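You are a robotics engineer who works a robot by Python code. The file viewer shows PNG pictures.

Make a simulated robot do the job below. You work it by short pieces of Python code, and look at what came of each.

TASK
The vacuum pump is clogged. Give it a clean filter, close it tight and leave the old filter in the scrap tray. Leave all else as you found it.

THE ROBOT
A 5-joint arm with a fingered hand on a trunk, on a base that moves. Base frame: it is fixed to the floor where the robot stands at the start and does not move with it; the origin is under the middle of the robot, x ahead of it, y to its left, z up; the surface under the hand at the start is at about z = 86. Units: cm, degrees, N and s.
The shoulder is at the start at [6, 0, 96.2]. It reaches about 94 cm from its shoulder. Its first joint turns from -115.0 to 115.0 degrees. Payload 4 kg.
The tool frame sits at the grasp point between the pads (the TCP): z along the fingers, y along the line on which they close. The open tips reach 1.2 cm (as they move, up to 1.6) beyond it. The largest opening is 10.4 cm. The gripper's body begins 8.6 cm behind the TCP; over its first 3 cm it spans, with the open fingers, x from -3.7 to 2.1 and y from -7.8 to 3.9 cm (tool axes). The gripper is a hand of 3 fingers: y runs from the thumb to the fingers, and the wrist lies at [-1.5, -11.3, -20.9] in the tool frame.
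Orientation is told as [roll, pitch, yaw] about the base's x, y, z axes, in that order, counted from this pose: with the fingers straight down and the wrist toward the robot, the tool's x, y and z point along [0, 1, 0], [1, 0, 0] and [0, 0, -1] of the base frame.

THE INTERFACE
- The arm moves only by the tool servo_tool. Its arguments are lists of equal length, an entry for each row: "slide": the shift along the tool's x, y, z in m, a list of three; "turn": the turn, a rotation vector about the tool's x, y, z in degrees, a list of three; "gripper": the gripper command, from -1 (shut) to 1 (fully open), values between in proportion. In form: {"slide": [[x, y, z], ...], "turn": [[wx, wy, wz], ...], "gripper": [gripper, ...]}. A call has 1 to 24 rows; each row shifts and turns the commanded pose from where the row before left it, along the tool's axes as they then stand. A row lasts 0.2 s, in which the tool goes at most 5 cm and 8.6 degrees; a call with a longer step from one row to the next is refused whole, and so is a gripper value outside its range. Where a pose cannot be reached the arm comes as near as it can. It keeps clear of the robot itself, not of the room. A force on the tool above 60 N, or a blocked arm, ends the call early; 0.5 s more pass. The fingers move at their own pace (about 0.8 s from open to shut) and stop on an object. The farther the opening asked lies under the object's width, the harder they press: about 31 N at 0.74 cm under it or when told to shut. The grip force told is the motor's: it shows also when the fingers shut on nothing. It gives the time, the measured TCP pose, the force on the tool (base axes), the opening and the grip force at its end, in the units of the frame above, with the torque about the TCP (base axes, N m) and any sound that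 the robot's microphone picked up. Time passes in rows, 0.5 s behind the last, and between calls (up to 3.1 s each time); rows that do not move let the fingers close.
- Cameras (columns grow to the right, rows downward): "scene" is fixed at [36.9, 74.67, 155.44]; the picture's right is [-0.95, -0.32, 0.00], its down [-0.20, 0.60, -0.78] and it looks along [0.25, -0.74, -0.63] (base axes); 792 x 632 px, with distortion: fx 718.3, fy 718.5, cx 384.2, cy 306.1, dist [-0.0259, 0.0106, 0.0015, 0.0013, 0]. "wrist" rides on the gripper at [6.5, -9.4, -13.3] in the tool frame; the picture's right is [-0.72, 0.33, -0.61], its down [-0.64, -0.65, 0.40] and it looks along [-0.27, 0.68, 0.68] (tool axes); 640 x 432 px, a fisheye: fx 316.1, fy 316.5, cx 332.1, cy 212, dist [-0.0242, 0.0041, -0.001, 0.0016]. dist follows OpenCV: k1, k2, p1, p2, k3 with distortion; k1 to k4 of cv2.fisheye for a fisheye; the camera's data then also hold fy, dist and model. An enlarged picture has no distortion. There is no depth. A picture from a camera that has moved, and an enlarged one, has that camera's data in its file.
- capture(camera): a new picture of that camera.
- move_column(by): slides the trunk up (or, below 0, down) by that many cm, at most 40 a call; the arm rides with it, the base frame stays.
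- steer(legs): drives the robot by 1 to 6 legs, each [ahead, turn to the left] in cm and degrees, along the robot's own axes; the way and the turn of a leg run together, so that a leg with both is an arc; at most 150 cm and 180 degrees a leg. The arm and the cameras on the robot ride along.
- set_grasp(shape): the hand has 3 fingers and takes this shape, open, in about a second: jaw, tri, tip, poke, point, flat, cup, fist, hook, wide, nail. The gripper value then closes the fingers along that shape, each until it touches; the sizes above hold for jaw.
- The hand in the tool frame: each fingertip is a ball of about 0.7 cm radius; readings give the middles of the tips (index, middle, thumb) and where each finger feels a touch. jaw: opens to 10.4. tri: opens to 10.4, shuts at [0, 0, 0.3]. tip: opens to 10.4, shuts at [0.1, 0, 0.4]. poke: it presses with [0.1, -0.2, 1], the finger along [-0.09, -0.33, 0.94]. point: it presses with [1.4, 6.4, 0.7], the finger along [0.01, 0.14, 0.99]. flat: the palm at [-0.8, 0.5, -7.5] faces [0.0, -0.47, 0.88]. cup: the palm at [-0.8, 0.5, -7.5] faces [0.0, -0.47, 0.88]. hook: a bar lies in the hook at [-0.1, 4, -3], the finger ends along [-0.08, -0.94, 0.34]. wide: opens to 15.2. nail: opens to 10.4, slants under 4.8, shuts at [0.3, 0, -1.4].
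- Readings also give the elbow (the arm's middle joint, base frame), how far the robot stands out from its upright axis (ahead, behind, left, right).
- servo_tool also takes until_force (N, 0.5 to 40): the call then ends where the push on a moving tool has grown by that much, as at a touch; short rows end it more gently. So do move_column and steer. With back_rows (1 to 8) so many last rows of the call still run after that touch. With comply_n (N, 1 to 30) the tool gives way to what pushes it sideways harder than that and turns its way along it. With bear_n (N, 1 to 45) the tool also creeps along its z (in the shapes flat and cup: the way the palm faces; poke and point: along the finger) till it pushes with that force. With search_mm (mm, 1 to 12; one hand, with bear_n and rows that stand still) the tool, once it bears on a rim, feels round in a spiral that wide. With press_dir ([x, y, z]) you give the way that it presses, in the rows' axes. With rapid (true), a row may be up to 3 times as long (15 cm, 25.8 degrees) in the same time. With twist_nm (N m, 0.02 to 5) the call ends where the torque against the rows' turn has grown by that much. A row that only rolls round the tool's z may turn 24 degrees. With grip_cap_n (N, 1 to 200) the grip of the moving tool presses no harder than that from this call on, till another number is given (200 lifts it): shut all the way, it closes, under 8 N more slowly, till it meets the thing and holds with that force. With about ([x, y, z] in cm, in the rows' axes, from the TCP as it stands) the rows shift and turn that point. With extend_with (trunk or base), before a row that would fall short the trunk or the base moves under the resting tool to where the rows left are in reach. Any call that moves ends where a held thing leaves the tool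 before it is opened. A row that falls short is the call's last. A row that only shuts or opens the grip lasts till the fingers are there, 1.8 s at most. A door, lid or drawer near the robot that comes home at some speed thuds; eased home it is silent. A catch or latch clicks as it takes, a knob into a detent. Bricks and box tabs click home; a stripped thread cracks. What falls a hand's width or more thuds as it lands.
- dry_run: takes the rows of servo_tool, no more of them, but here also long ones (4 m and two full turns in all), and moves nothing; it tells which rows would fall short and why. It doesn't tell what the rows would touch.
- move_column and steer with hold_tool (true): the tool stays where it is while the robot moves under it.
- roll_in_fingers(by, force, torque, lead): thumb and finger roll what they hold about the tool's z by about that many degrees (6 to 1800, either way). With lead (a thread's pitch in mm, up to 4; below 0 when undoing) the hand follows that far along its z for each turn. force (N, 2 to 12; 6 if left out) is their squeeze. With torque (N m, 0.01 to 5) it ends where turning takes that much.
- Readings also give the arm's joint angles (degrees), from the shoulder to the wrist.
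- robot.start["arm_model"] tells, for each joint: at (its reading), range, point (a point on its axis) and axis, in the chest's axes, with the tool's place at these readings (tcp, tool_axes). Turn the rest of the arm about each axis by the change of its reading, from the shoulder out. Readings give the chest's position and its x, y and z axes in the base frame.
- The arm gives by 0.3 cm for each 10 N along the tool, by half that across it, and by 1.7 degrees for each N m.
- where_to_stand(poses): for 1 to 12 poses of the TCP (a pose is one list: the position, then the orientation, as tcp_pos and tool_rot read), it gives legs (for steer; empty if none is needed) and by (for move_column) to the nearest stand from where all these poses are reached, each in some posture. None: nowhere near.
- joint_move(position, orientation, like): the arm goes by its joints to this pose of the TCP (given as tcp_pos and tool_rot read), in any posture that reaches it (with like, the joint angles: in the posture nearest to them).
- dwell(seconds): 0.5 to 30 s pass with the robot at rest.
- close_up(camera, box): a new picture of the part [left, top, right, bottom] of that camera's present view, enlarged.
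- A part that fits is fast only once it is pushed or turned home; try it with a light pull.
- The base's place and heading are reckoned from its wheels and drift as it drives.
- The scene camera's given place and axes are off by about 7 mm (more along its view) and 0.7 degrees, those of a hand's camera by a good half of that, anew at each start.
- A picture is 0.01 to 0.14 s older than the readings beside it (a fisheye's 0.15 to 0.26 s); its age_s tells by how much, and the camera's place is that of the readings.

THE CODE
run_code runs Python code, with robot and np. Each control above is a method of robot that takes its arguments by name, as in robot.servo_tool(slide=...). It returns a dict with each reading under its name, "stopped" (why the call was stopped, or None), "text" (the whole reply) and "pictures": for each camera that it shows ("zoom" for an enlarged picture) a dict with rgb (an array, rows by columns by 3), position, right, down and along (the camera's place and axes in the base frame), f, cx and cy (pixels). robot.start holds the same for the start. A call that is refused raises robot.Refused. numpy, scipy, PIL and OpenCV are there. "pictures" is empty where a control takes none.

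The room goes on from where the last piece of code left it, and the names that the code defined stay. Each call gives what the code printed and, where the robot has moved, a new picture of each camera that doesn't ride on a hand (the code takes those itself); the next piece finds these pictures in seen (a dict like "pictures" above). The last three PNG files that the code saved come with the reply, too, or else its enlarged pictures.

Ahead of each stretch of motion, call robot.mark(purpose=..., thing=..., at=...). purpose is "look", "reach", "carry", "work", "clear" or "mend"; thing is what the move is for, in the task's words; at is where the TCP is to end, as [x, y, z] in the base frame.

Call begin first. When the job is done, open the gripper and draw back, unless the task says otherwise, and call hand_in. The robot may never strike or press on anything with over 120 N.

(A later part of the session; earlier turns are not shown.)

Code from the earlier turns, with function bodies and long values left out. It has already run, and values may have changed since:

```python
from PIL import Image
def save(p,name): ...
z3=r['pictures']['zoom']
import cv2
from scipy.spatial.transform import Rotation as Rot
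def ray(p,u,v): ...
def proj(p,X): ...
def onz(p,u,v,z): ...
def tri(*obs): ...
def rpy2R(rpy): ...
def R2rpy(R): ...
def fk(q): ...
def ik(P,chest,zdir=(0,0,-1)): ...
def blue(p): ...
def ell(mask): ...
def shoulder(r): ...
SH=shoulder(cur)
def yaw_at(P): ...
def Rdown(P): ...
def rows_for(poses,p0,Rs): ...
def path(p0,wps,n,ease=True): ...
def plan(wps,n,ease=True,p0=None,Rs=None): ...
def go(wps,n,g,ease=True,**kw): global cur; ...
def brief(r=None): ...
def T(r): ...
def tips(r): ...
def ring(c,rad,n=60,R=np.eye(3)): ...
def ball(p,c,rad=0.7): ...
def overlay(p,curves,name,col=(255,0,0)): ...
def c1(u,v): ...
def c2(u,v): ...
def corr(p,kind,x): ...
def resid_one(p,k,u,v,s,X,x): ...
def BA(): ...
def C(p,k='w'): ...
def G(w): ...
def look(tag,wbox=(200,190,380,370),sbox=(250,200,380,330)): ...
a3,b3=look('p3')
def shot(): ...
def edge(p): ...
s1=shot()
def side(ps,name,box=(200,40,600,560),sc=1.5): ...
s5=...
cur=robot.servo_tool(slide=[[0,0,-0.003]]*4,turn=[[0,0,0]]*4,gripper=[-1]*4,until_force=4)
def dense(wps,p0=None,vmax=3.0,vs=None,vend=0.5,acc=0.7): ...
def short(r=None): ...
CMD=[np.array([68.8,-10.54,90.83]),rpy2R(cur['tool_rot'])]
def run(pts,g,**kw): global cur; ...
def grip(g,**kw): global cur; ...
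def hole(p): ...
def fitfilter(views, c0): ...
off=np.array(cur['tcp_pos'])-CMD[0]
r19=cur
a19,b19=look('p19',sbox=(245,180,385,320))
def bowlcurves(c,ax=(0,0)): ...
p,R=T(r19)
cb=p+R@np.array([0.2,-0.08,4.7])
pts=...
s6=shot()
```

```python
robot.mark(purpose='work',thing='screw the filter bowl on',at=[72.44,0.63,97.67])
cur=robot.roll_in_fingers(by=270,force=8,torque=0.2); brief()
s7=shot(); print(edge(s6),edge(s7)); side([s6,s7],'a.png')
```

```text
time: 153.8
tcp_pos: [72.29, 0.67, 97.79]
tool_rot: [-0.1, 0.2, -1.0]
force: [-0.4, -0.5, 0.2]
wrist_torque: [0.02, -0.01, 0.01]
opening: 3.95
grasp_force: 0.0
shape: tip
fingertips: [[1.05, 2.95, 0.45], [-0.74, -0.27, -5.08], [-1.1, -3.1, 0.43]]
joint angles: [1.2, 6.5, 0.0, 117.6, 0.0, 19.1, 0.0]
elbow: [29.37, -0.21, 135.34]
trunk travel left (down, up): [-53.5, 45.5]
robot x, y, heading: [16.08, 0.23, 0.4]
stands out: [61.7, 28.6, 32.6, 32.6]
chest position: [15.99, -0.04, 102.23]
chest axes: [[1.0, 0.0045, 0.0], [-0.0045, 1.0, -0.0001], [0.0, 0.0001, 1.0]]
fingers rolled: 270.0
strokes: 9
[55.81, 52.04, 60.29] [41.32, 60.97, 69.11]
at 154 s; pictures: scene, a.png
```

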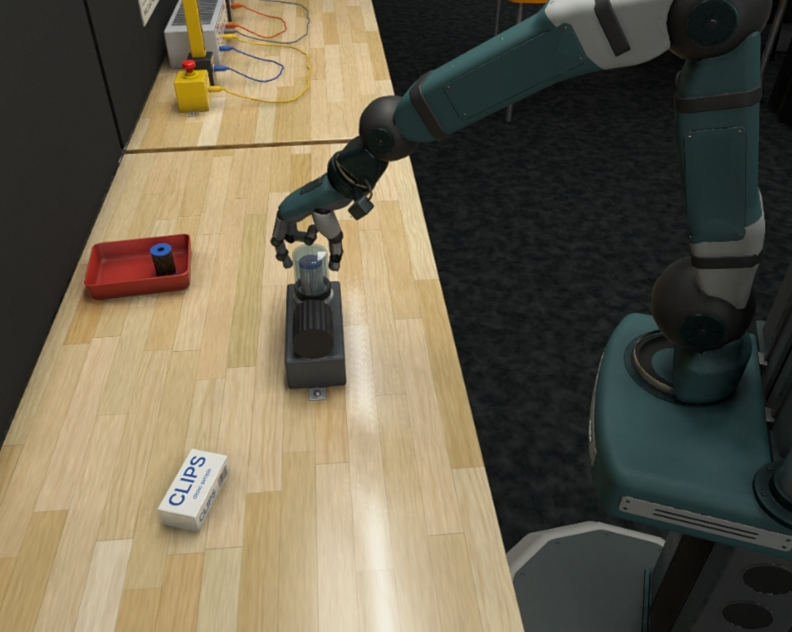

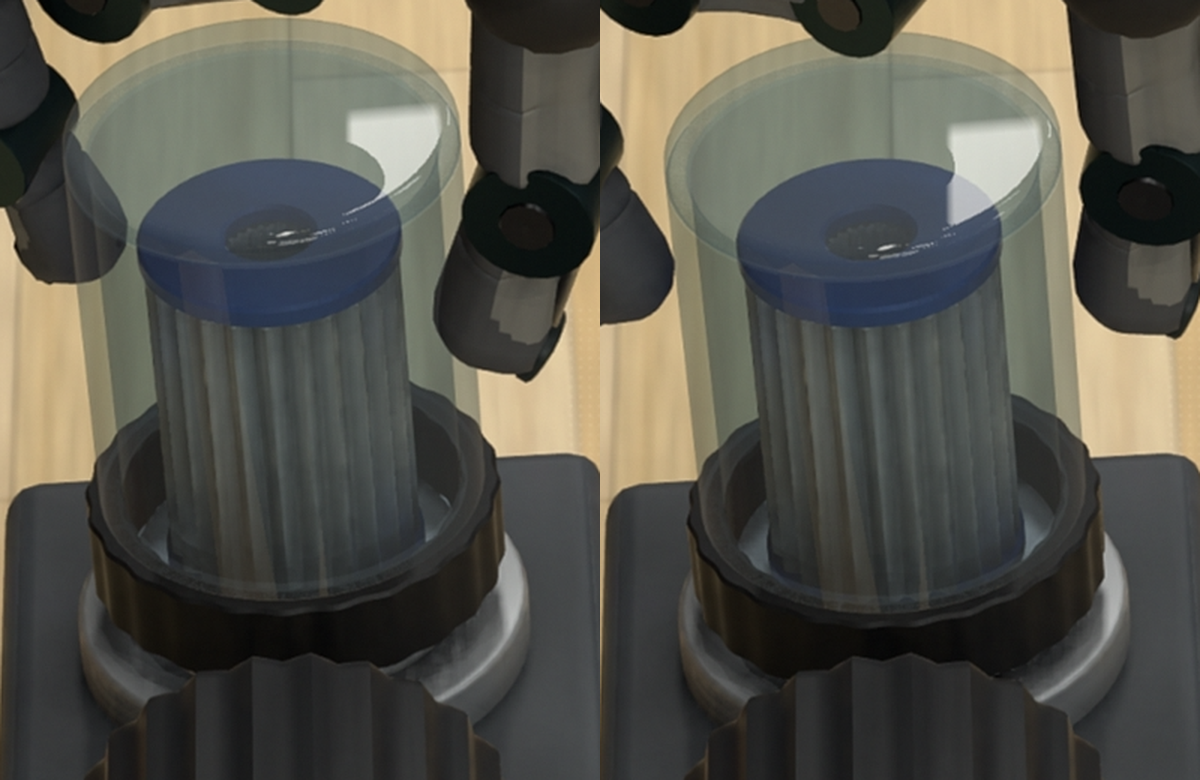

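```python
robot.mark(purpose='work',thing='screw the filter bowl on',at=[72.3,0.67,97.7])
cur=robot.roll_in_fingers(by=330,force=8,torque=0.2); short()
s8=shot(); print(edge(s7),edge(s8),edge(z3)); side([s7,s8],'a.png')
```

```text
{'time': 176.4, 'tcp_pos': [72.27, 0.7, 97.78], 'tool_rot': [-0.1, 0.1, -1.0], 'force': [1.0, 0.1, -0.5], 'mean force': [-0.31, -0.61, 0.04], 'wrist_torque': [0.03, 0.04, 0.01], 'opening': 4.36, 'grasp_force': 0.0, 'fingertips': [[1.06, 3.12, 0.49], [-0.93, -0.28, -5.04], [-1.14, -3.06, 0.35]]}
  > fingers rolled: 329.0
  > strokes: 10
[41.32, 60.97, 69.11] [76.15, 71.56, 79.85] [82.83, 78.0, 86.05]
at 177 s; pictures: scene, a.png
```

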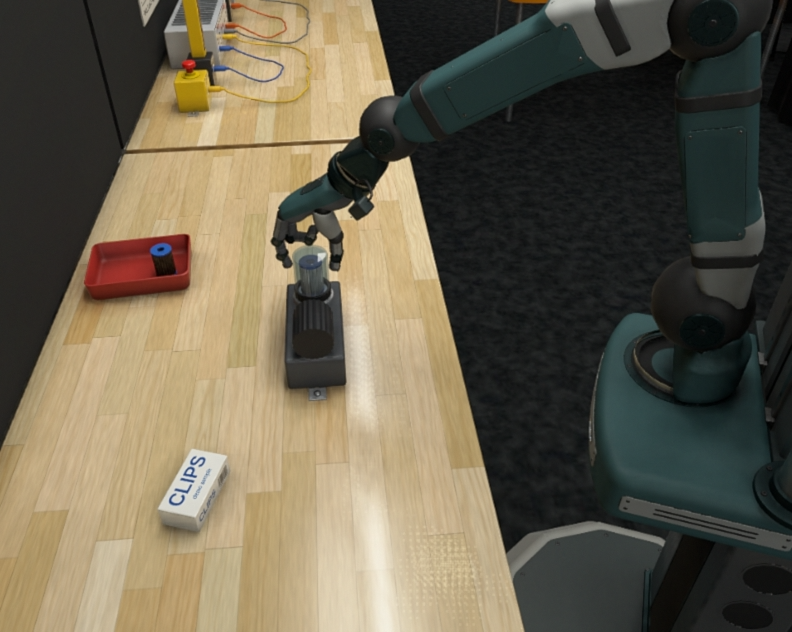

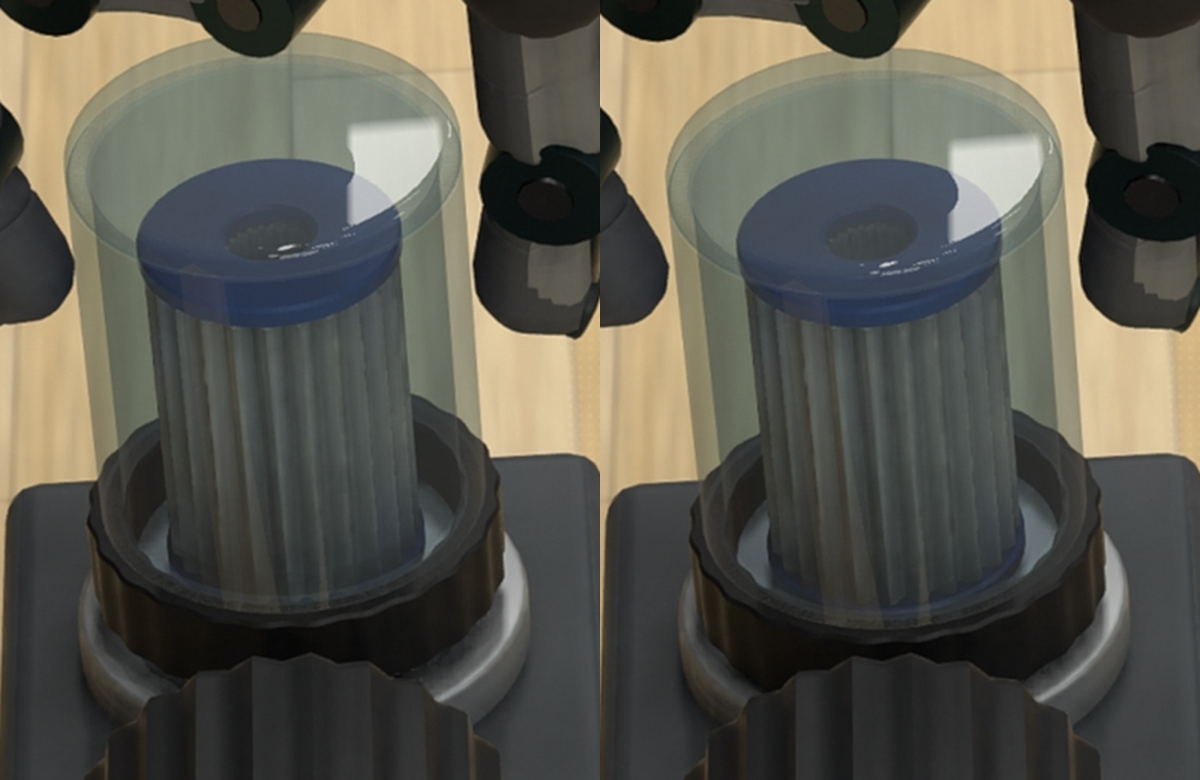

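```python
robot.mark(purpose='work',thing='screw the filter bowl tight',at=[72.3,0.7,97.7])
cur=robot.roll_in_fingers(by=290,force=12,torque=0.4); brief()
s9=shot(); print(edge(s9),edge(z3)); side([z3,s9],'a.png')
```

```text
time: 222.4
tcp_pos: [72.33, 0.99, 97.66]
tool_rot: [-1.3, 0.0, 1.3]
force: [-0.2, 0.9, -0.6]
wrist_torque: [-0.02, 0.0, 0.0]
opening: 6.5
grasp_force: 0.1
shape: tip
fingertips: [[-0.01, 3.92, 0.38], [-0.94, -0.36, -4.67], [-0.04, -4.13, 0.3]]
joint angles: [0.7, 6.5, 0.0, 117.6, 0.0, 18.8, -2.2]
elbow: [29.31, 0.08, 135.28]
trunk travel left (down, up): [-53.5, 45.5]
robot x, y, heading: [16.08, 0.23, 0.3]
stands out: [62.0, 28.6, 32.6, 32.6]
chest position: [16.0, -0.03, 102.23]
chest axes: [[1.0, 0.0044, -0.0001], [-0.0044, 1.0, -0.0002], [0.0001, 0.0002, 1.0]]
fingers rolled: 233.0
strokes: 7
stopped: it turns too hard, or the strokes slip, at about 0.06 N m
[98.68, 77.97, 86.07] [82.83, 78.0, 86.05]
at 222 s; pictures: scene, a.png
```

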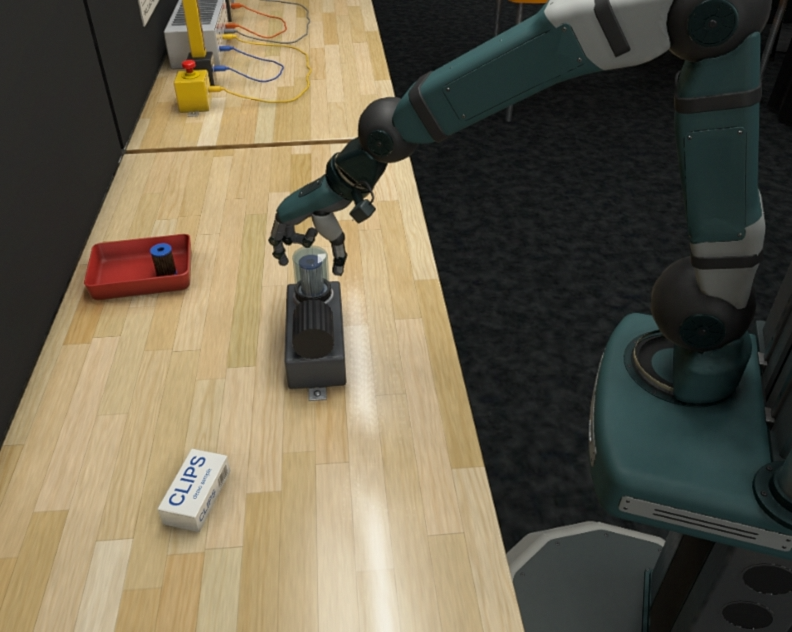

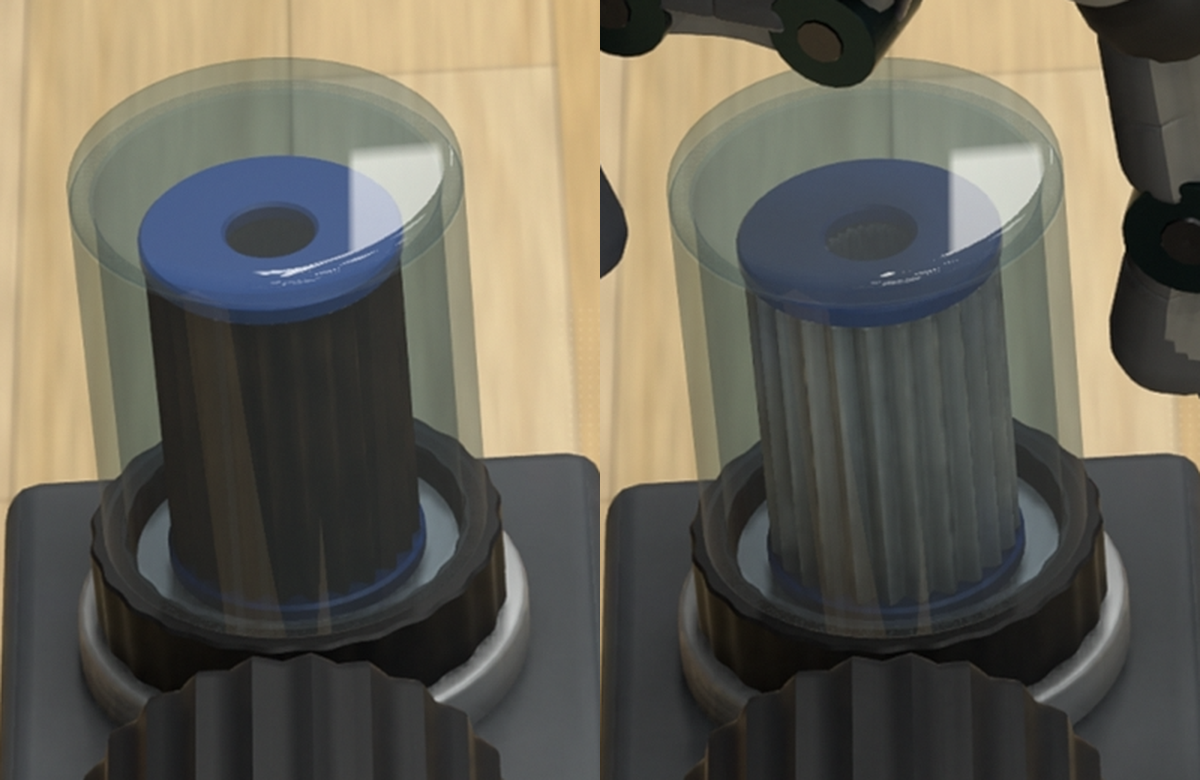

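```python
side([z3,s9],'a.png',box=(245,310,560,520),sc=2.4)
def unwrap(p,z,r0=2.3,r1=2.9):
    q=C(p,'s'); A=np.radians(np.arange(0,360,0.25)); rr=np.linspace(r0,r1,60)
    P=np.array([[72.225+r*np.cos(a),0.79+r*np.sin(a),z] for r in rr for a in A])
    uv=proj(q,P).reshape(len(rr),len(A),2).astype(np.float32)
    return cv2.remap(np.asarray(p['rgb']).astype(np.uint8),uv[...,0],uv[...,1],cv2.INTER_CUBIC)
U=[unwrap(p,93.15) for p in (z3,s9,s8,s1)]
Image.fromarray(np.clip(np.vstack(U).astype(float)*1.8,0,255).astype(np.uint8)).resize((1440,720)).save('b.png')
g=[u.astype(float).mean(2)[15:45] for u in U]
def hp(x): return x-cv2.blur(x,(72,1))
for k in (1,2,3):
    sc=[(np.sum(hp(g[0])[:,80:900]*np.roll(hp(g[k]),s,1)[:,80:900])) for s in range(-36,37)]
    print(k,(np.argmax(sc)-36)*0.25)
```

```text
1 -0.75
2 0.0
3 -0.75
at 222 s; pictures: a.png, b.png
```

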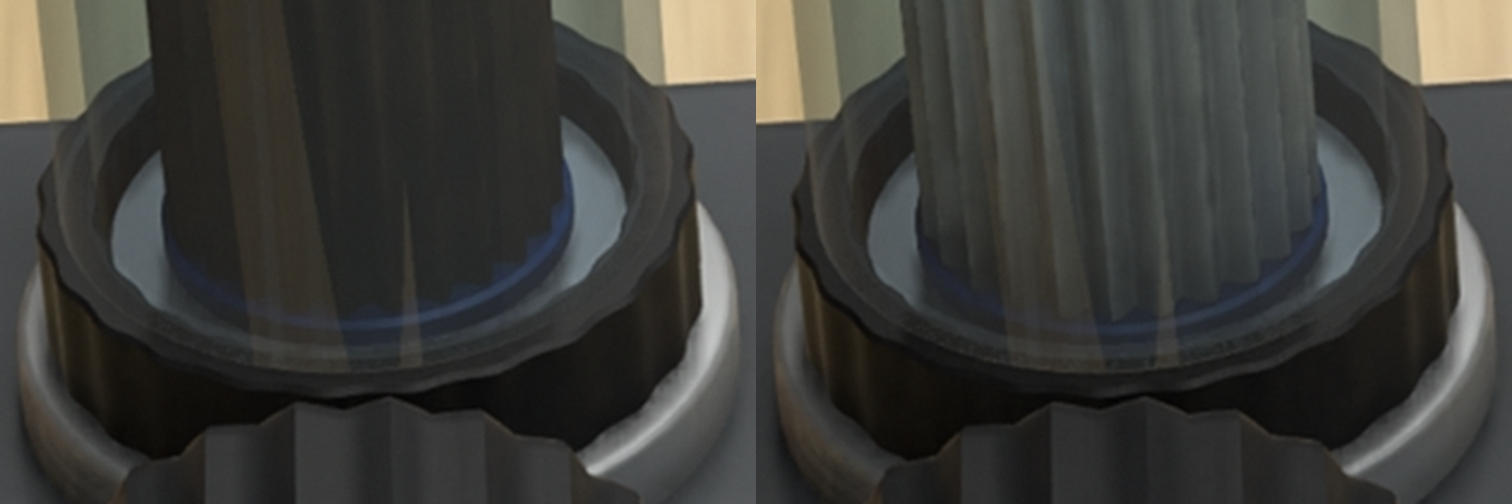

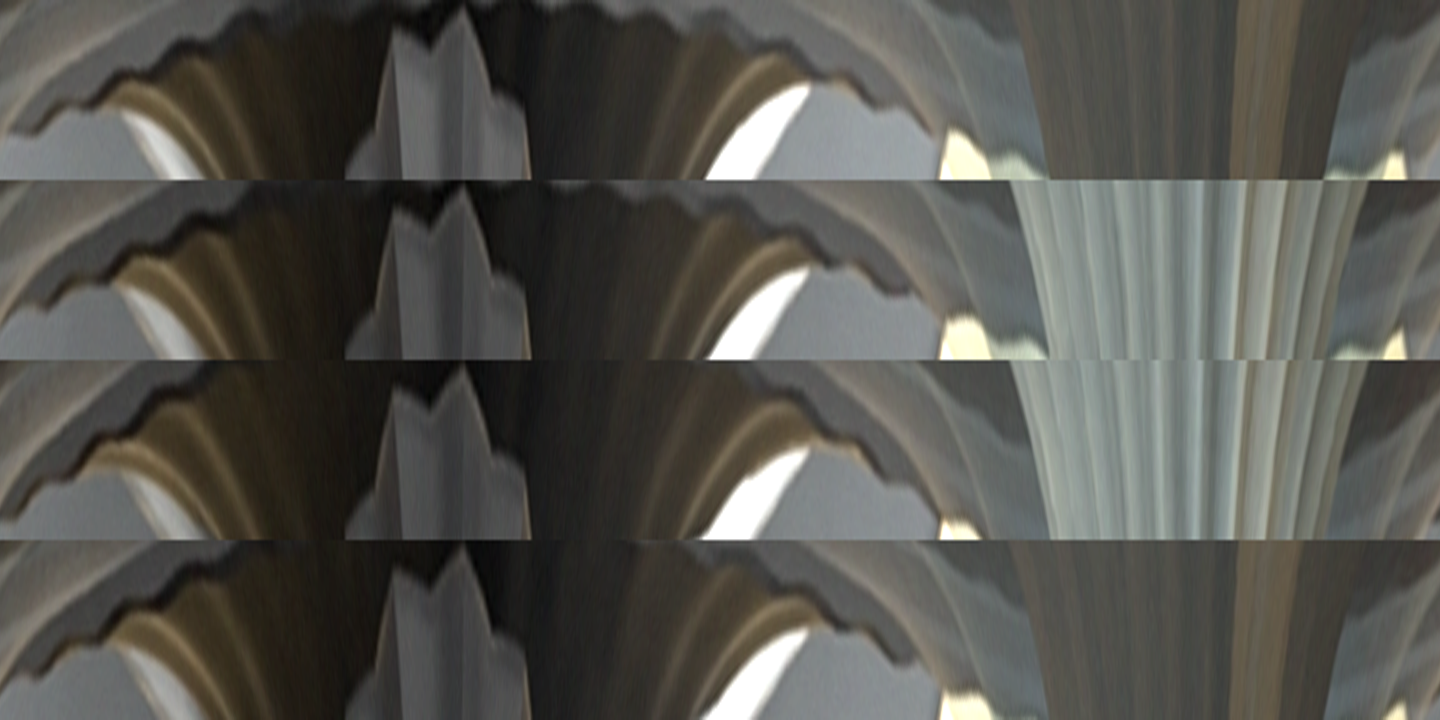

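```python
from scipy.optimize import brentq
a7ax=np.array([0,0.6018,0.7986]); WR=np.array([-1.51,-11.3,-20.9]); PC=np.array([0.02,-0.12,0.34])
def hinge(yaw,Cc):
    def mk(phi):
        R=rpy2R([0,0,yaw])@Rot.from_euler('y',phi,degrees=True).as_matrix(); return Cc-R@PC,R
    def f(phi):
        P,R=mk(phi); w=(P+R@WR-SH)[:2]; w/=np.linalg.norm(w); return np.array([-w[1],w[0],0])@(R@a7ax)
    return mk(brentq(f,-50,50))
print(robot.dry_run(slide=[[0,0,0]],turn=[[0,0,0]],gripper=[0])['text']); print(tips(cur).round(2))
Cc=np.array([72.22,0.79,97.3])
for y in (1.3,-1,-8,-16):
    P,R=hinge(y,Cc); print(y,P.round(2),R2rpy(R).round(1))
p0,Rs=T(cur)
poses=[hinge(1.3,Cc)]+[hinge(y,Cc) for y in np.arange(0.3,-17,-1.0)]
sl,tu=rows_for(poses,p0,Rs); print(np.round(tu[:3],2))
print(robot.dry_run(slide=sl,turn=tu,gripper=[-1]*len(sl))['text'])
```

```text
every row is in reach
fingertips at the last pose, as now bent (base frame): [[76.2, 1.1, 97.3], [71.9, 0.2, 102.4], [68.2, 0.9, 97.4]]
[[ 76.25   1.06  97.28]
 [ 71.99   0.15 102.35]
 [ 68.2    0.85  97.36]]
1.3 [72.34  0.78 97.64] [-1.5  0.   1.3]
-1 [72.34  0.77 97.64] [ 0.1  0.  -1. ]
-8 [72.33  0.72 97.64] [ 4.9  0.  -8. ]
-16 [72.31  0.68 97.63] [ 10.7   0.  -16. ]
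[[ 0.   -0.2   0.  ]
 [ 0.02  0.69  1.  ]
 [ 0.01  0.69  1.  ]]
every row is in reach
fingertips at the last pose, as now bent (base frame): [[76.0, -0.5, 97.3], [71.4, -1.0, 102.1], [68.4, 1.8, 97.4]]
at 222 s; pictures: scene
```

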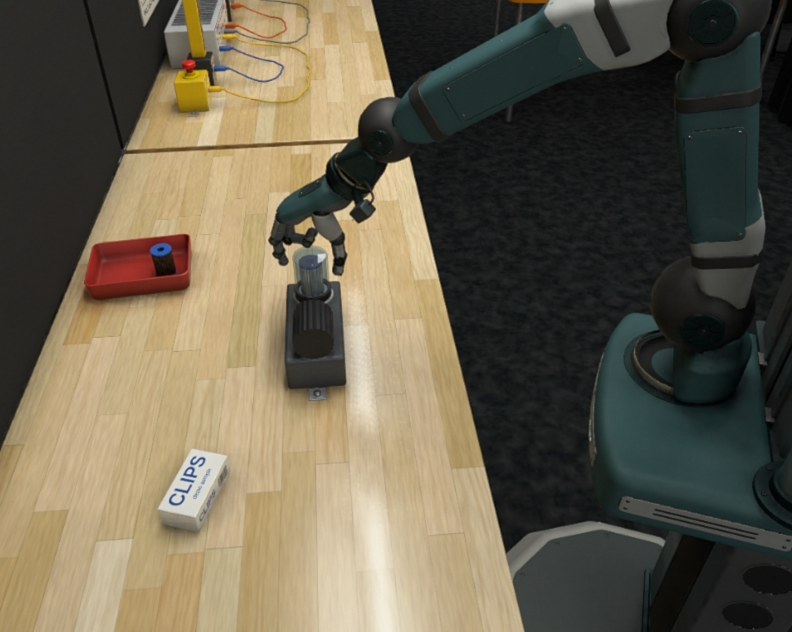

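```python
robot.mark(purpose='work',thing='tighten the filter bowl',at=[72.33,0.72,97.64])
sl,tu=rows_for([poses[0]],p0,Rs)
cur=robot.servo_tool(slide=sl+[[0,0,0]],turn=tu+[[0,0,0]],gripper=[G(5.4),G(5.4)]); short()
grip(-1,grip_cap_n=24); short()
sl,tu=rows_for(poses[1:],*poses[0])
cur=robot.servo_tool(slide=sl,turn=tu,gripper=[-1]*len(sl),twist_nm=0.32); brief()
s10=shot(); print(edge(s10),edge(z3))
U=[unwrap(p,93.15) for p in (z3,s9,s10)]
Image.fromarray(np.clip(np.vstack(U).astype(float)*1.8,0,255).astype(np.uint8)).resize((1440,600)).save('b.png')
side([s9,s10],'a.png')
```

```text
{'time': 223.3, 'tcp_pos': [72.28, 0.83, 97.69], 'tool_rot': [-1.3, -0.1, 1.2], 'force': [0.2, 0.8, 0.0], 'wrist_torque': [0.03, 0.01, -0.02], 'opening': 4.96, 'grasp_force': 0.0, 'fingertips': [[0.04, 3.08, 0.43], [-0.92, -0.27, -4.82], [0.13, -3.33, 0.35]]}
{'time': 224.4, 'tcp_pos': [72.26, 0.78, 97.66], 'tool_rot': [-1.4, 0.1, 1.0], 'force': [-0.1, 0.9, -1.2], 'mean force': [0.08, 0.02, -0.05], 'wrist_torque': [0.02, -0.01, -0.07], 'opening': 4.14, 'grasp_force': 24.3, 'fingertips': [[-0.03, 2.8, 0.39], [-0.87, -0.25, -5.11], [0.17, -2.86, 0.3]], 'touch': [[0.15, 2.43, 0.38], None, [0.02, -2.45, 0.27]]}
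time: 227.6
tcp_pos: [72.37, 1.22, 97.75]
tool_rot: [5.5, -0.1, -8.3]
force: [-0.5, -5.6, -0.3]
wrist_torque: [-0.03, 0.04, 0.4]
opening: 3.81
grasp_force: 23.8
shape: tip
fingertips: [[-0.11, 2.66, 0.41], [-0.93, -0.28, -5.87], [-0.4, -2.87, 0.21]]
touch: [[-0.11, 2.39, 0.35], -, [-0.46, -2.41, 0.27]]
joint angles: [1.3, 6.1, 0.0, 118.5, 0.0, 18.0, 9.1]
elbow: [29.16, -0.1, 135.45]
joints allow a turn about the tool's z of: [0.0, 0.0]
trunk travel left (down, up): [-53.5, 45.5]
robot x, y, heading: [16.08, 0.23, 0.3]
stands out: [61.6, 28.6, 32.6, 32.6]
chest position: [15.95, -0.0, 102.26]
chest axes: [[1.0, 0.0038, 0.0], [-0.0038, 1.0, 0.0006], [0.0, -0.0006, 1.0]]
stopped in row 12: the torque grew by the amount asked; the commanded pose is now the measured one
[82.9, 78.08, 86.1] [82.83, 78.0, 86.05]
at 228 s; pictures: scene, b.png, a.png
```

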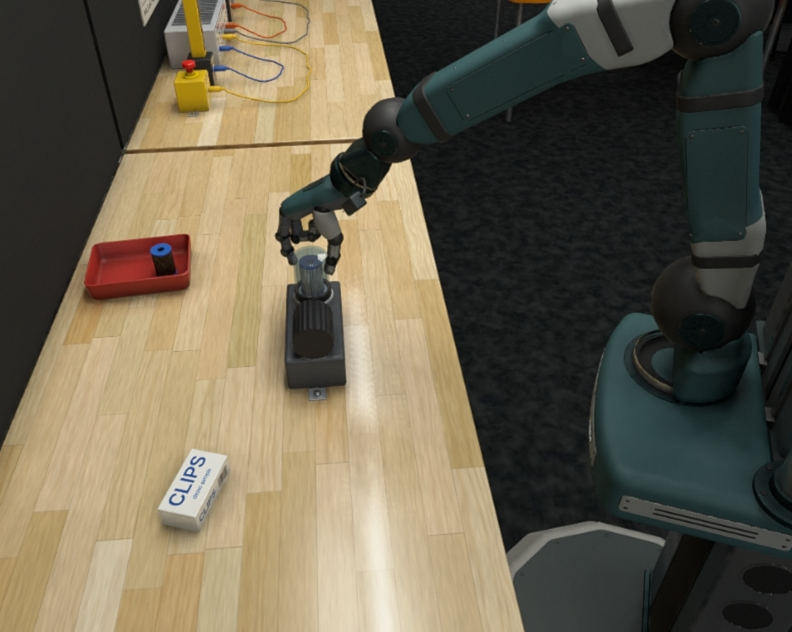

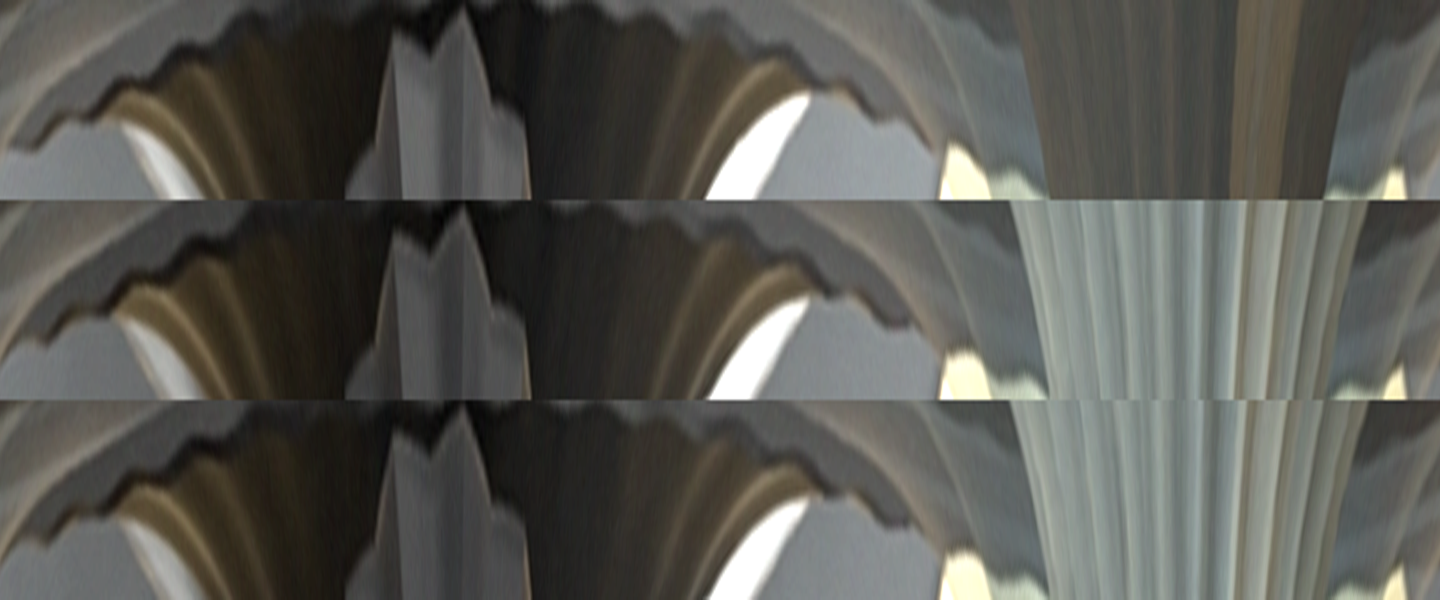

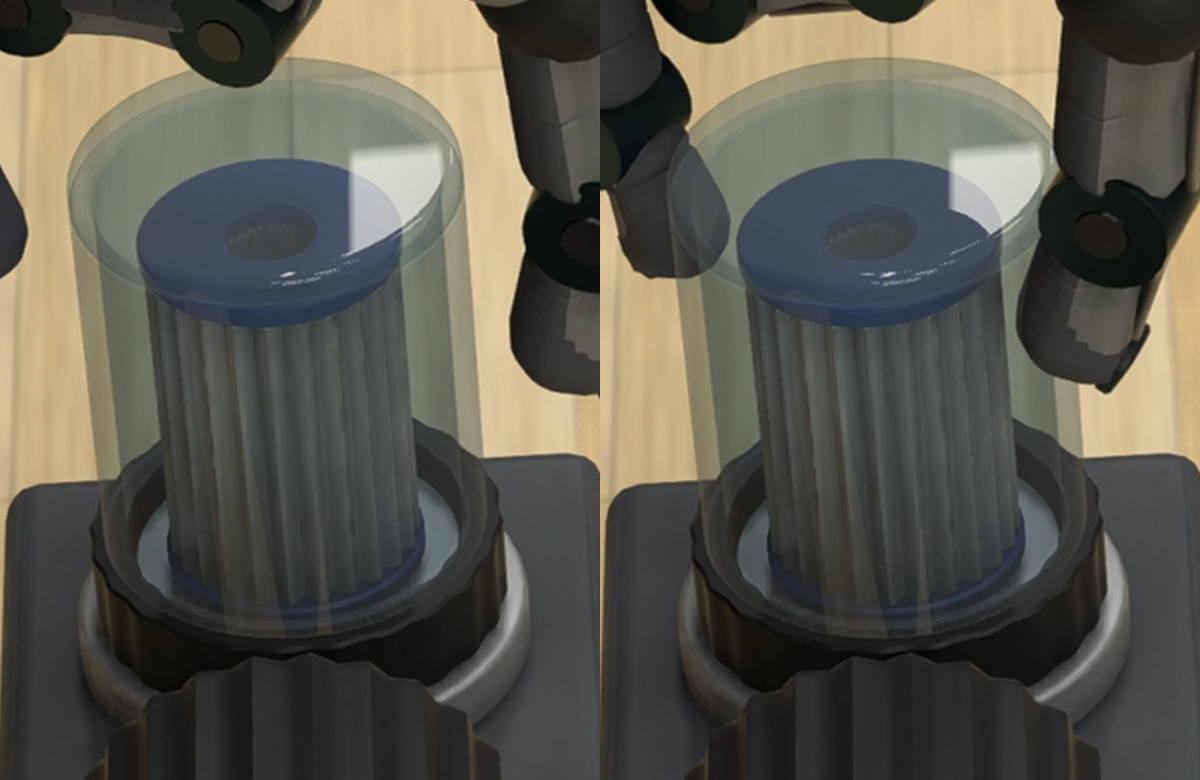

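```python
robot.mark(purpose='clear',thing='filter bowl, closed tight',at=[63,1,111])
grip(G(6.6)); short()
p0,Rs=T(cur); y0=cur['tool_rot'][2]
pts=dense([(p0[0],p0[1],100.3),(71.6,1.15,103.5),(67,1.1,108.5),(63,1.0,111)],p0=p0,vmax=3.0,vs=0.8)
poses=[]
for i,P in enumerate(pts):
    t=np.clip(i/5,0,1); Rn=Rdown(P)
    R=Rs@Rot.from_rotvec(t*Rot.from_matrix(Rs.T@Rn).as_rotvec()).as_matrix(); poses.append((P,R))
sl,tu=rows_for(poses,p0,Rs)
cur=robot.servo_tool(slide=sl,turn=tu,gripper=np.interp(np.arange(len(sl)),[1,5],[G(6.6),1]).tolist()); short()
s11=shot(); print(edge(s11),edge(z3)); side([z3,s11],'a.png')
save(robot.close_up(camera='scene',box=[70,215,210,315])['pictures']['zoom'],'b.png')
save(robot.capture(camera='wrist')['pictures']['wrist'],'c.png')
```

```text
{'time': 229.2, 'tcp_pos': [72.34, 1.25, 97.75], 'tool_rot': [5.5, -0.1, -8.3], 'force': [0.4, -0.4, 0.9], 'mean force': [0.05, -4.07, 0.02], 'wrist_torque': [-0.02, 0.01, -0.01], 'opening': 6.56, 'grasp_force': 0.1, 'fingertips': [[-0.12, 4.08, 0.33], [-0.9, -0.46, -4.8], [-0.13, -4.22, 0.17]]}
{'time': 231.6, 'tcp_pos': [63.1, 0.71, 110.86], 'tool_rot': [-0.1, 0.2, -1.1], 'force': [-0.4, -0.3, 0.0], 'wrist_torque': [0.0, 0.01, 0.01], 'opening': 9.17, 'grasp_force': 0.0, 'fingertips': [[0.03, 5.71, 0.12], [-0.92, -0.47, -4.72], [0.04, -5.86, 0.23]]}
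[82.85, 78.0, 86.04] [82.83, 78.0, 86.05]
at 233 s; pictures: scene, a.png, b.png, c.png
```

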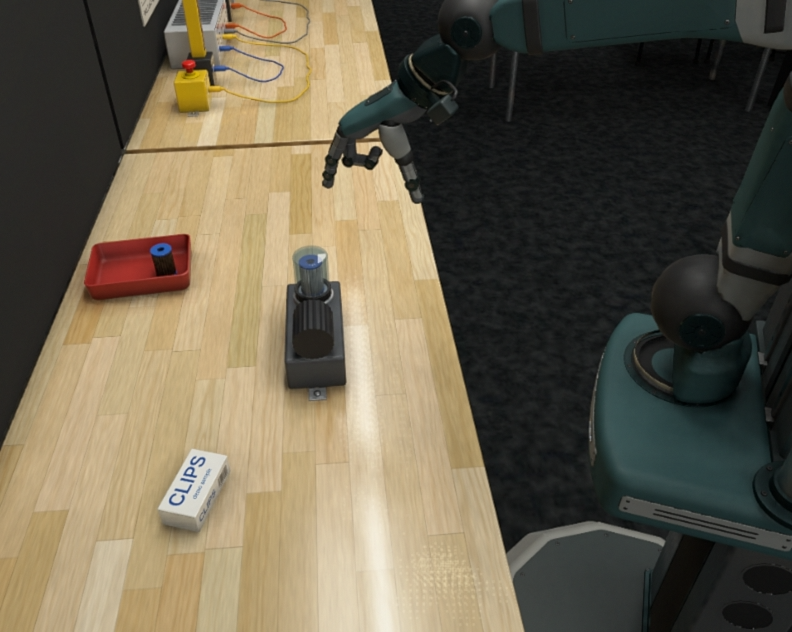

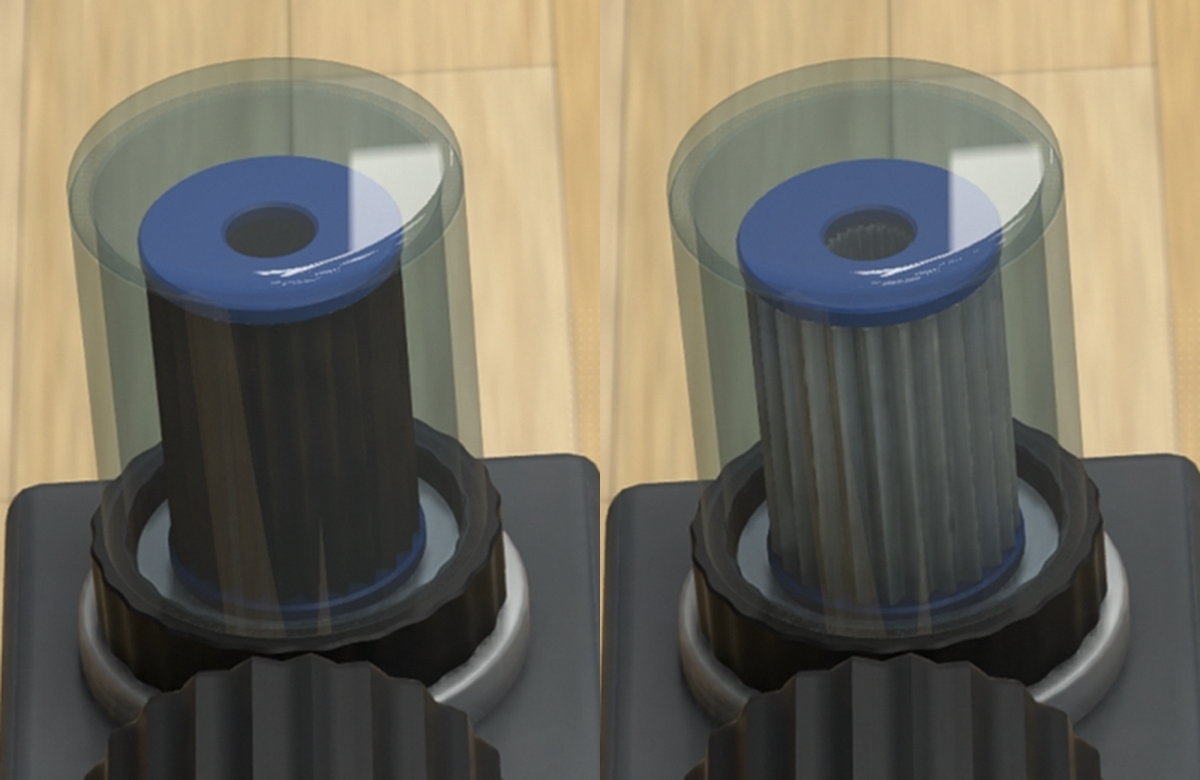

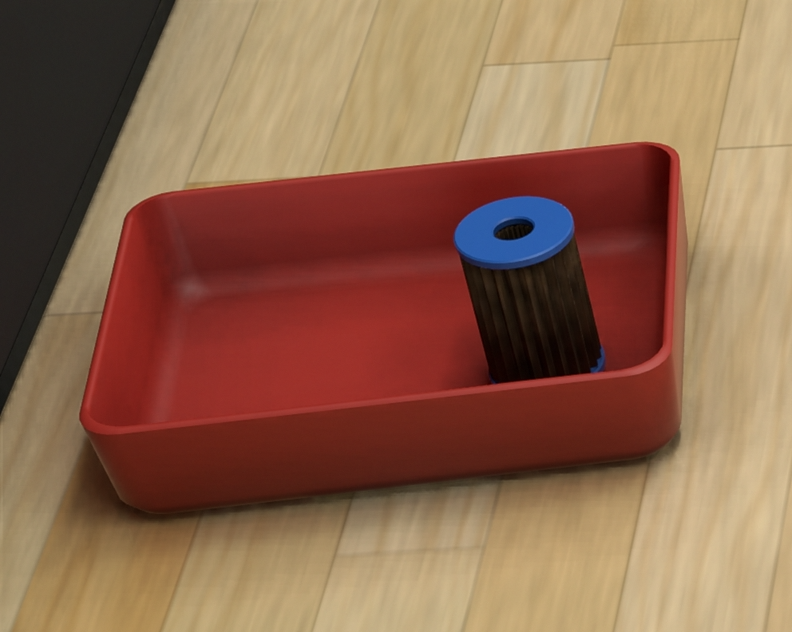

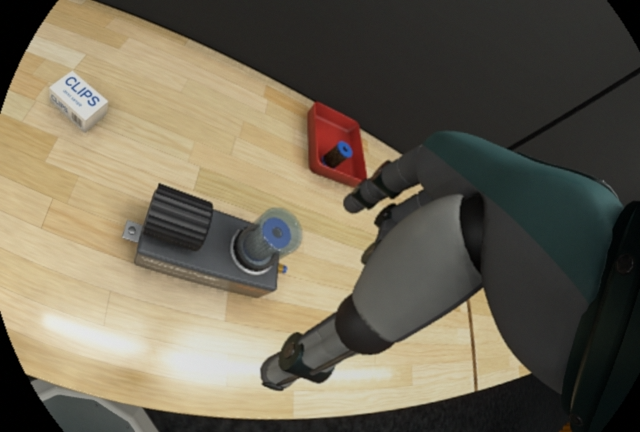

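Request:
hand_in()

```text
Handed in.
```

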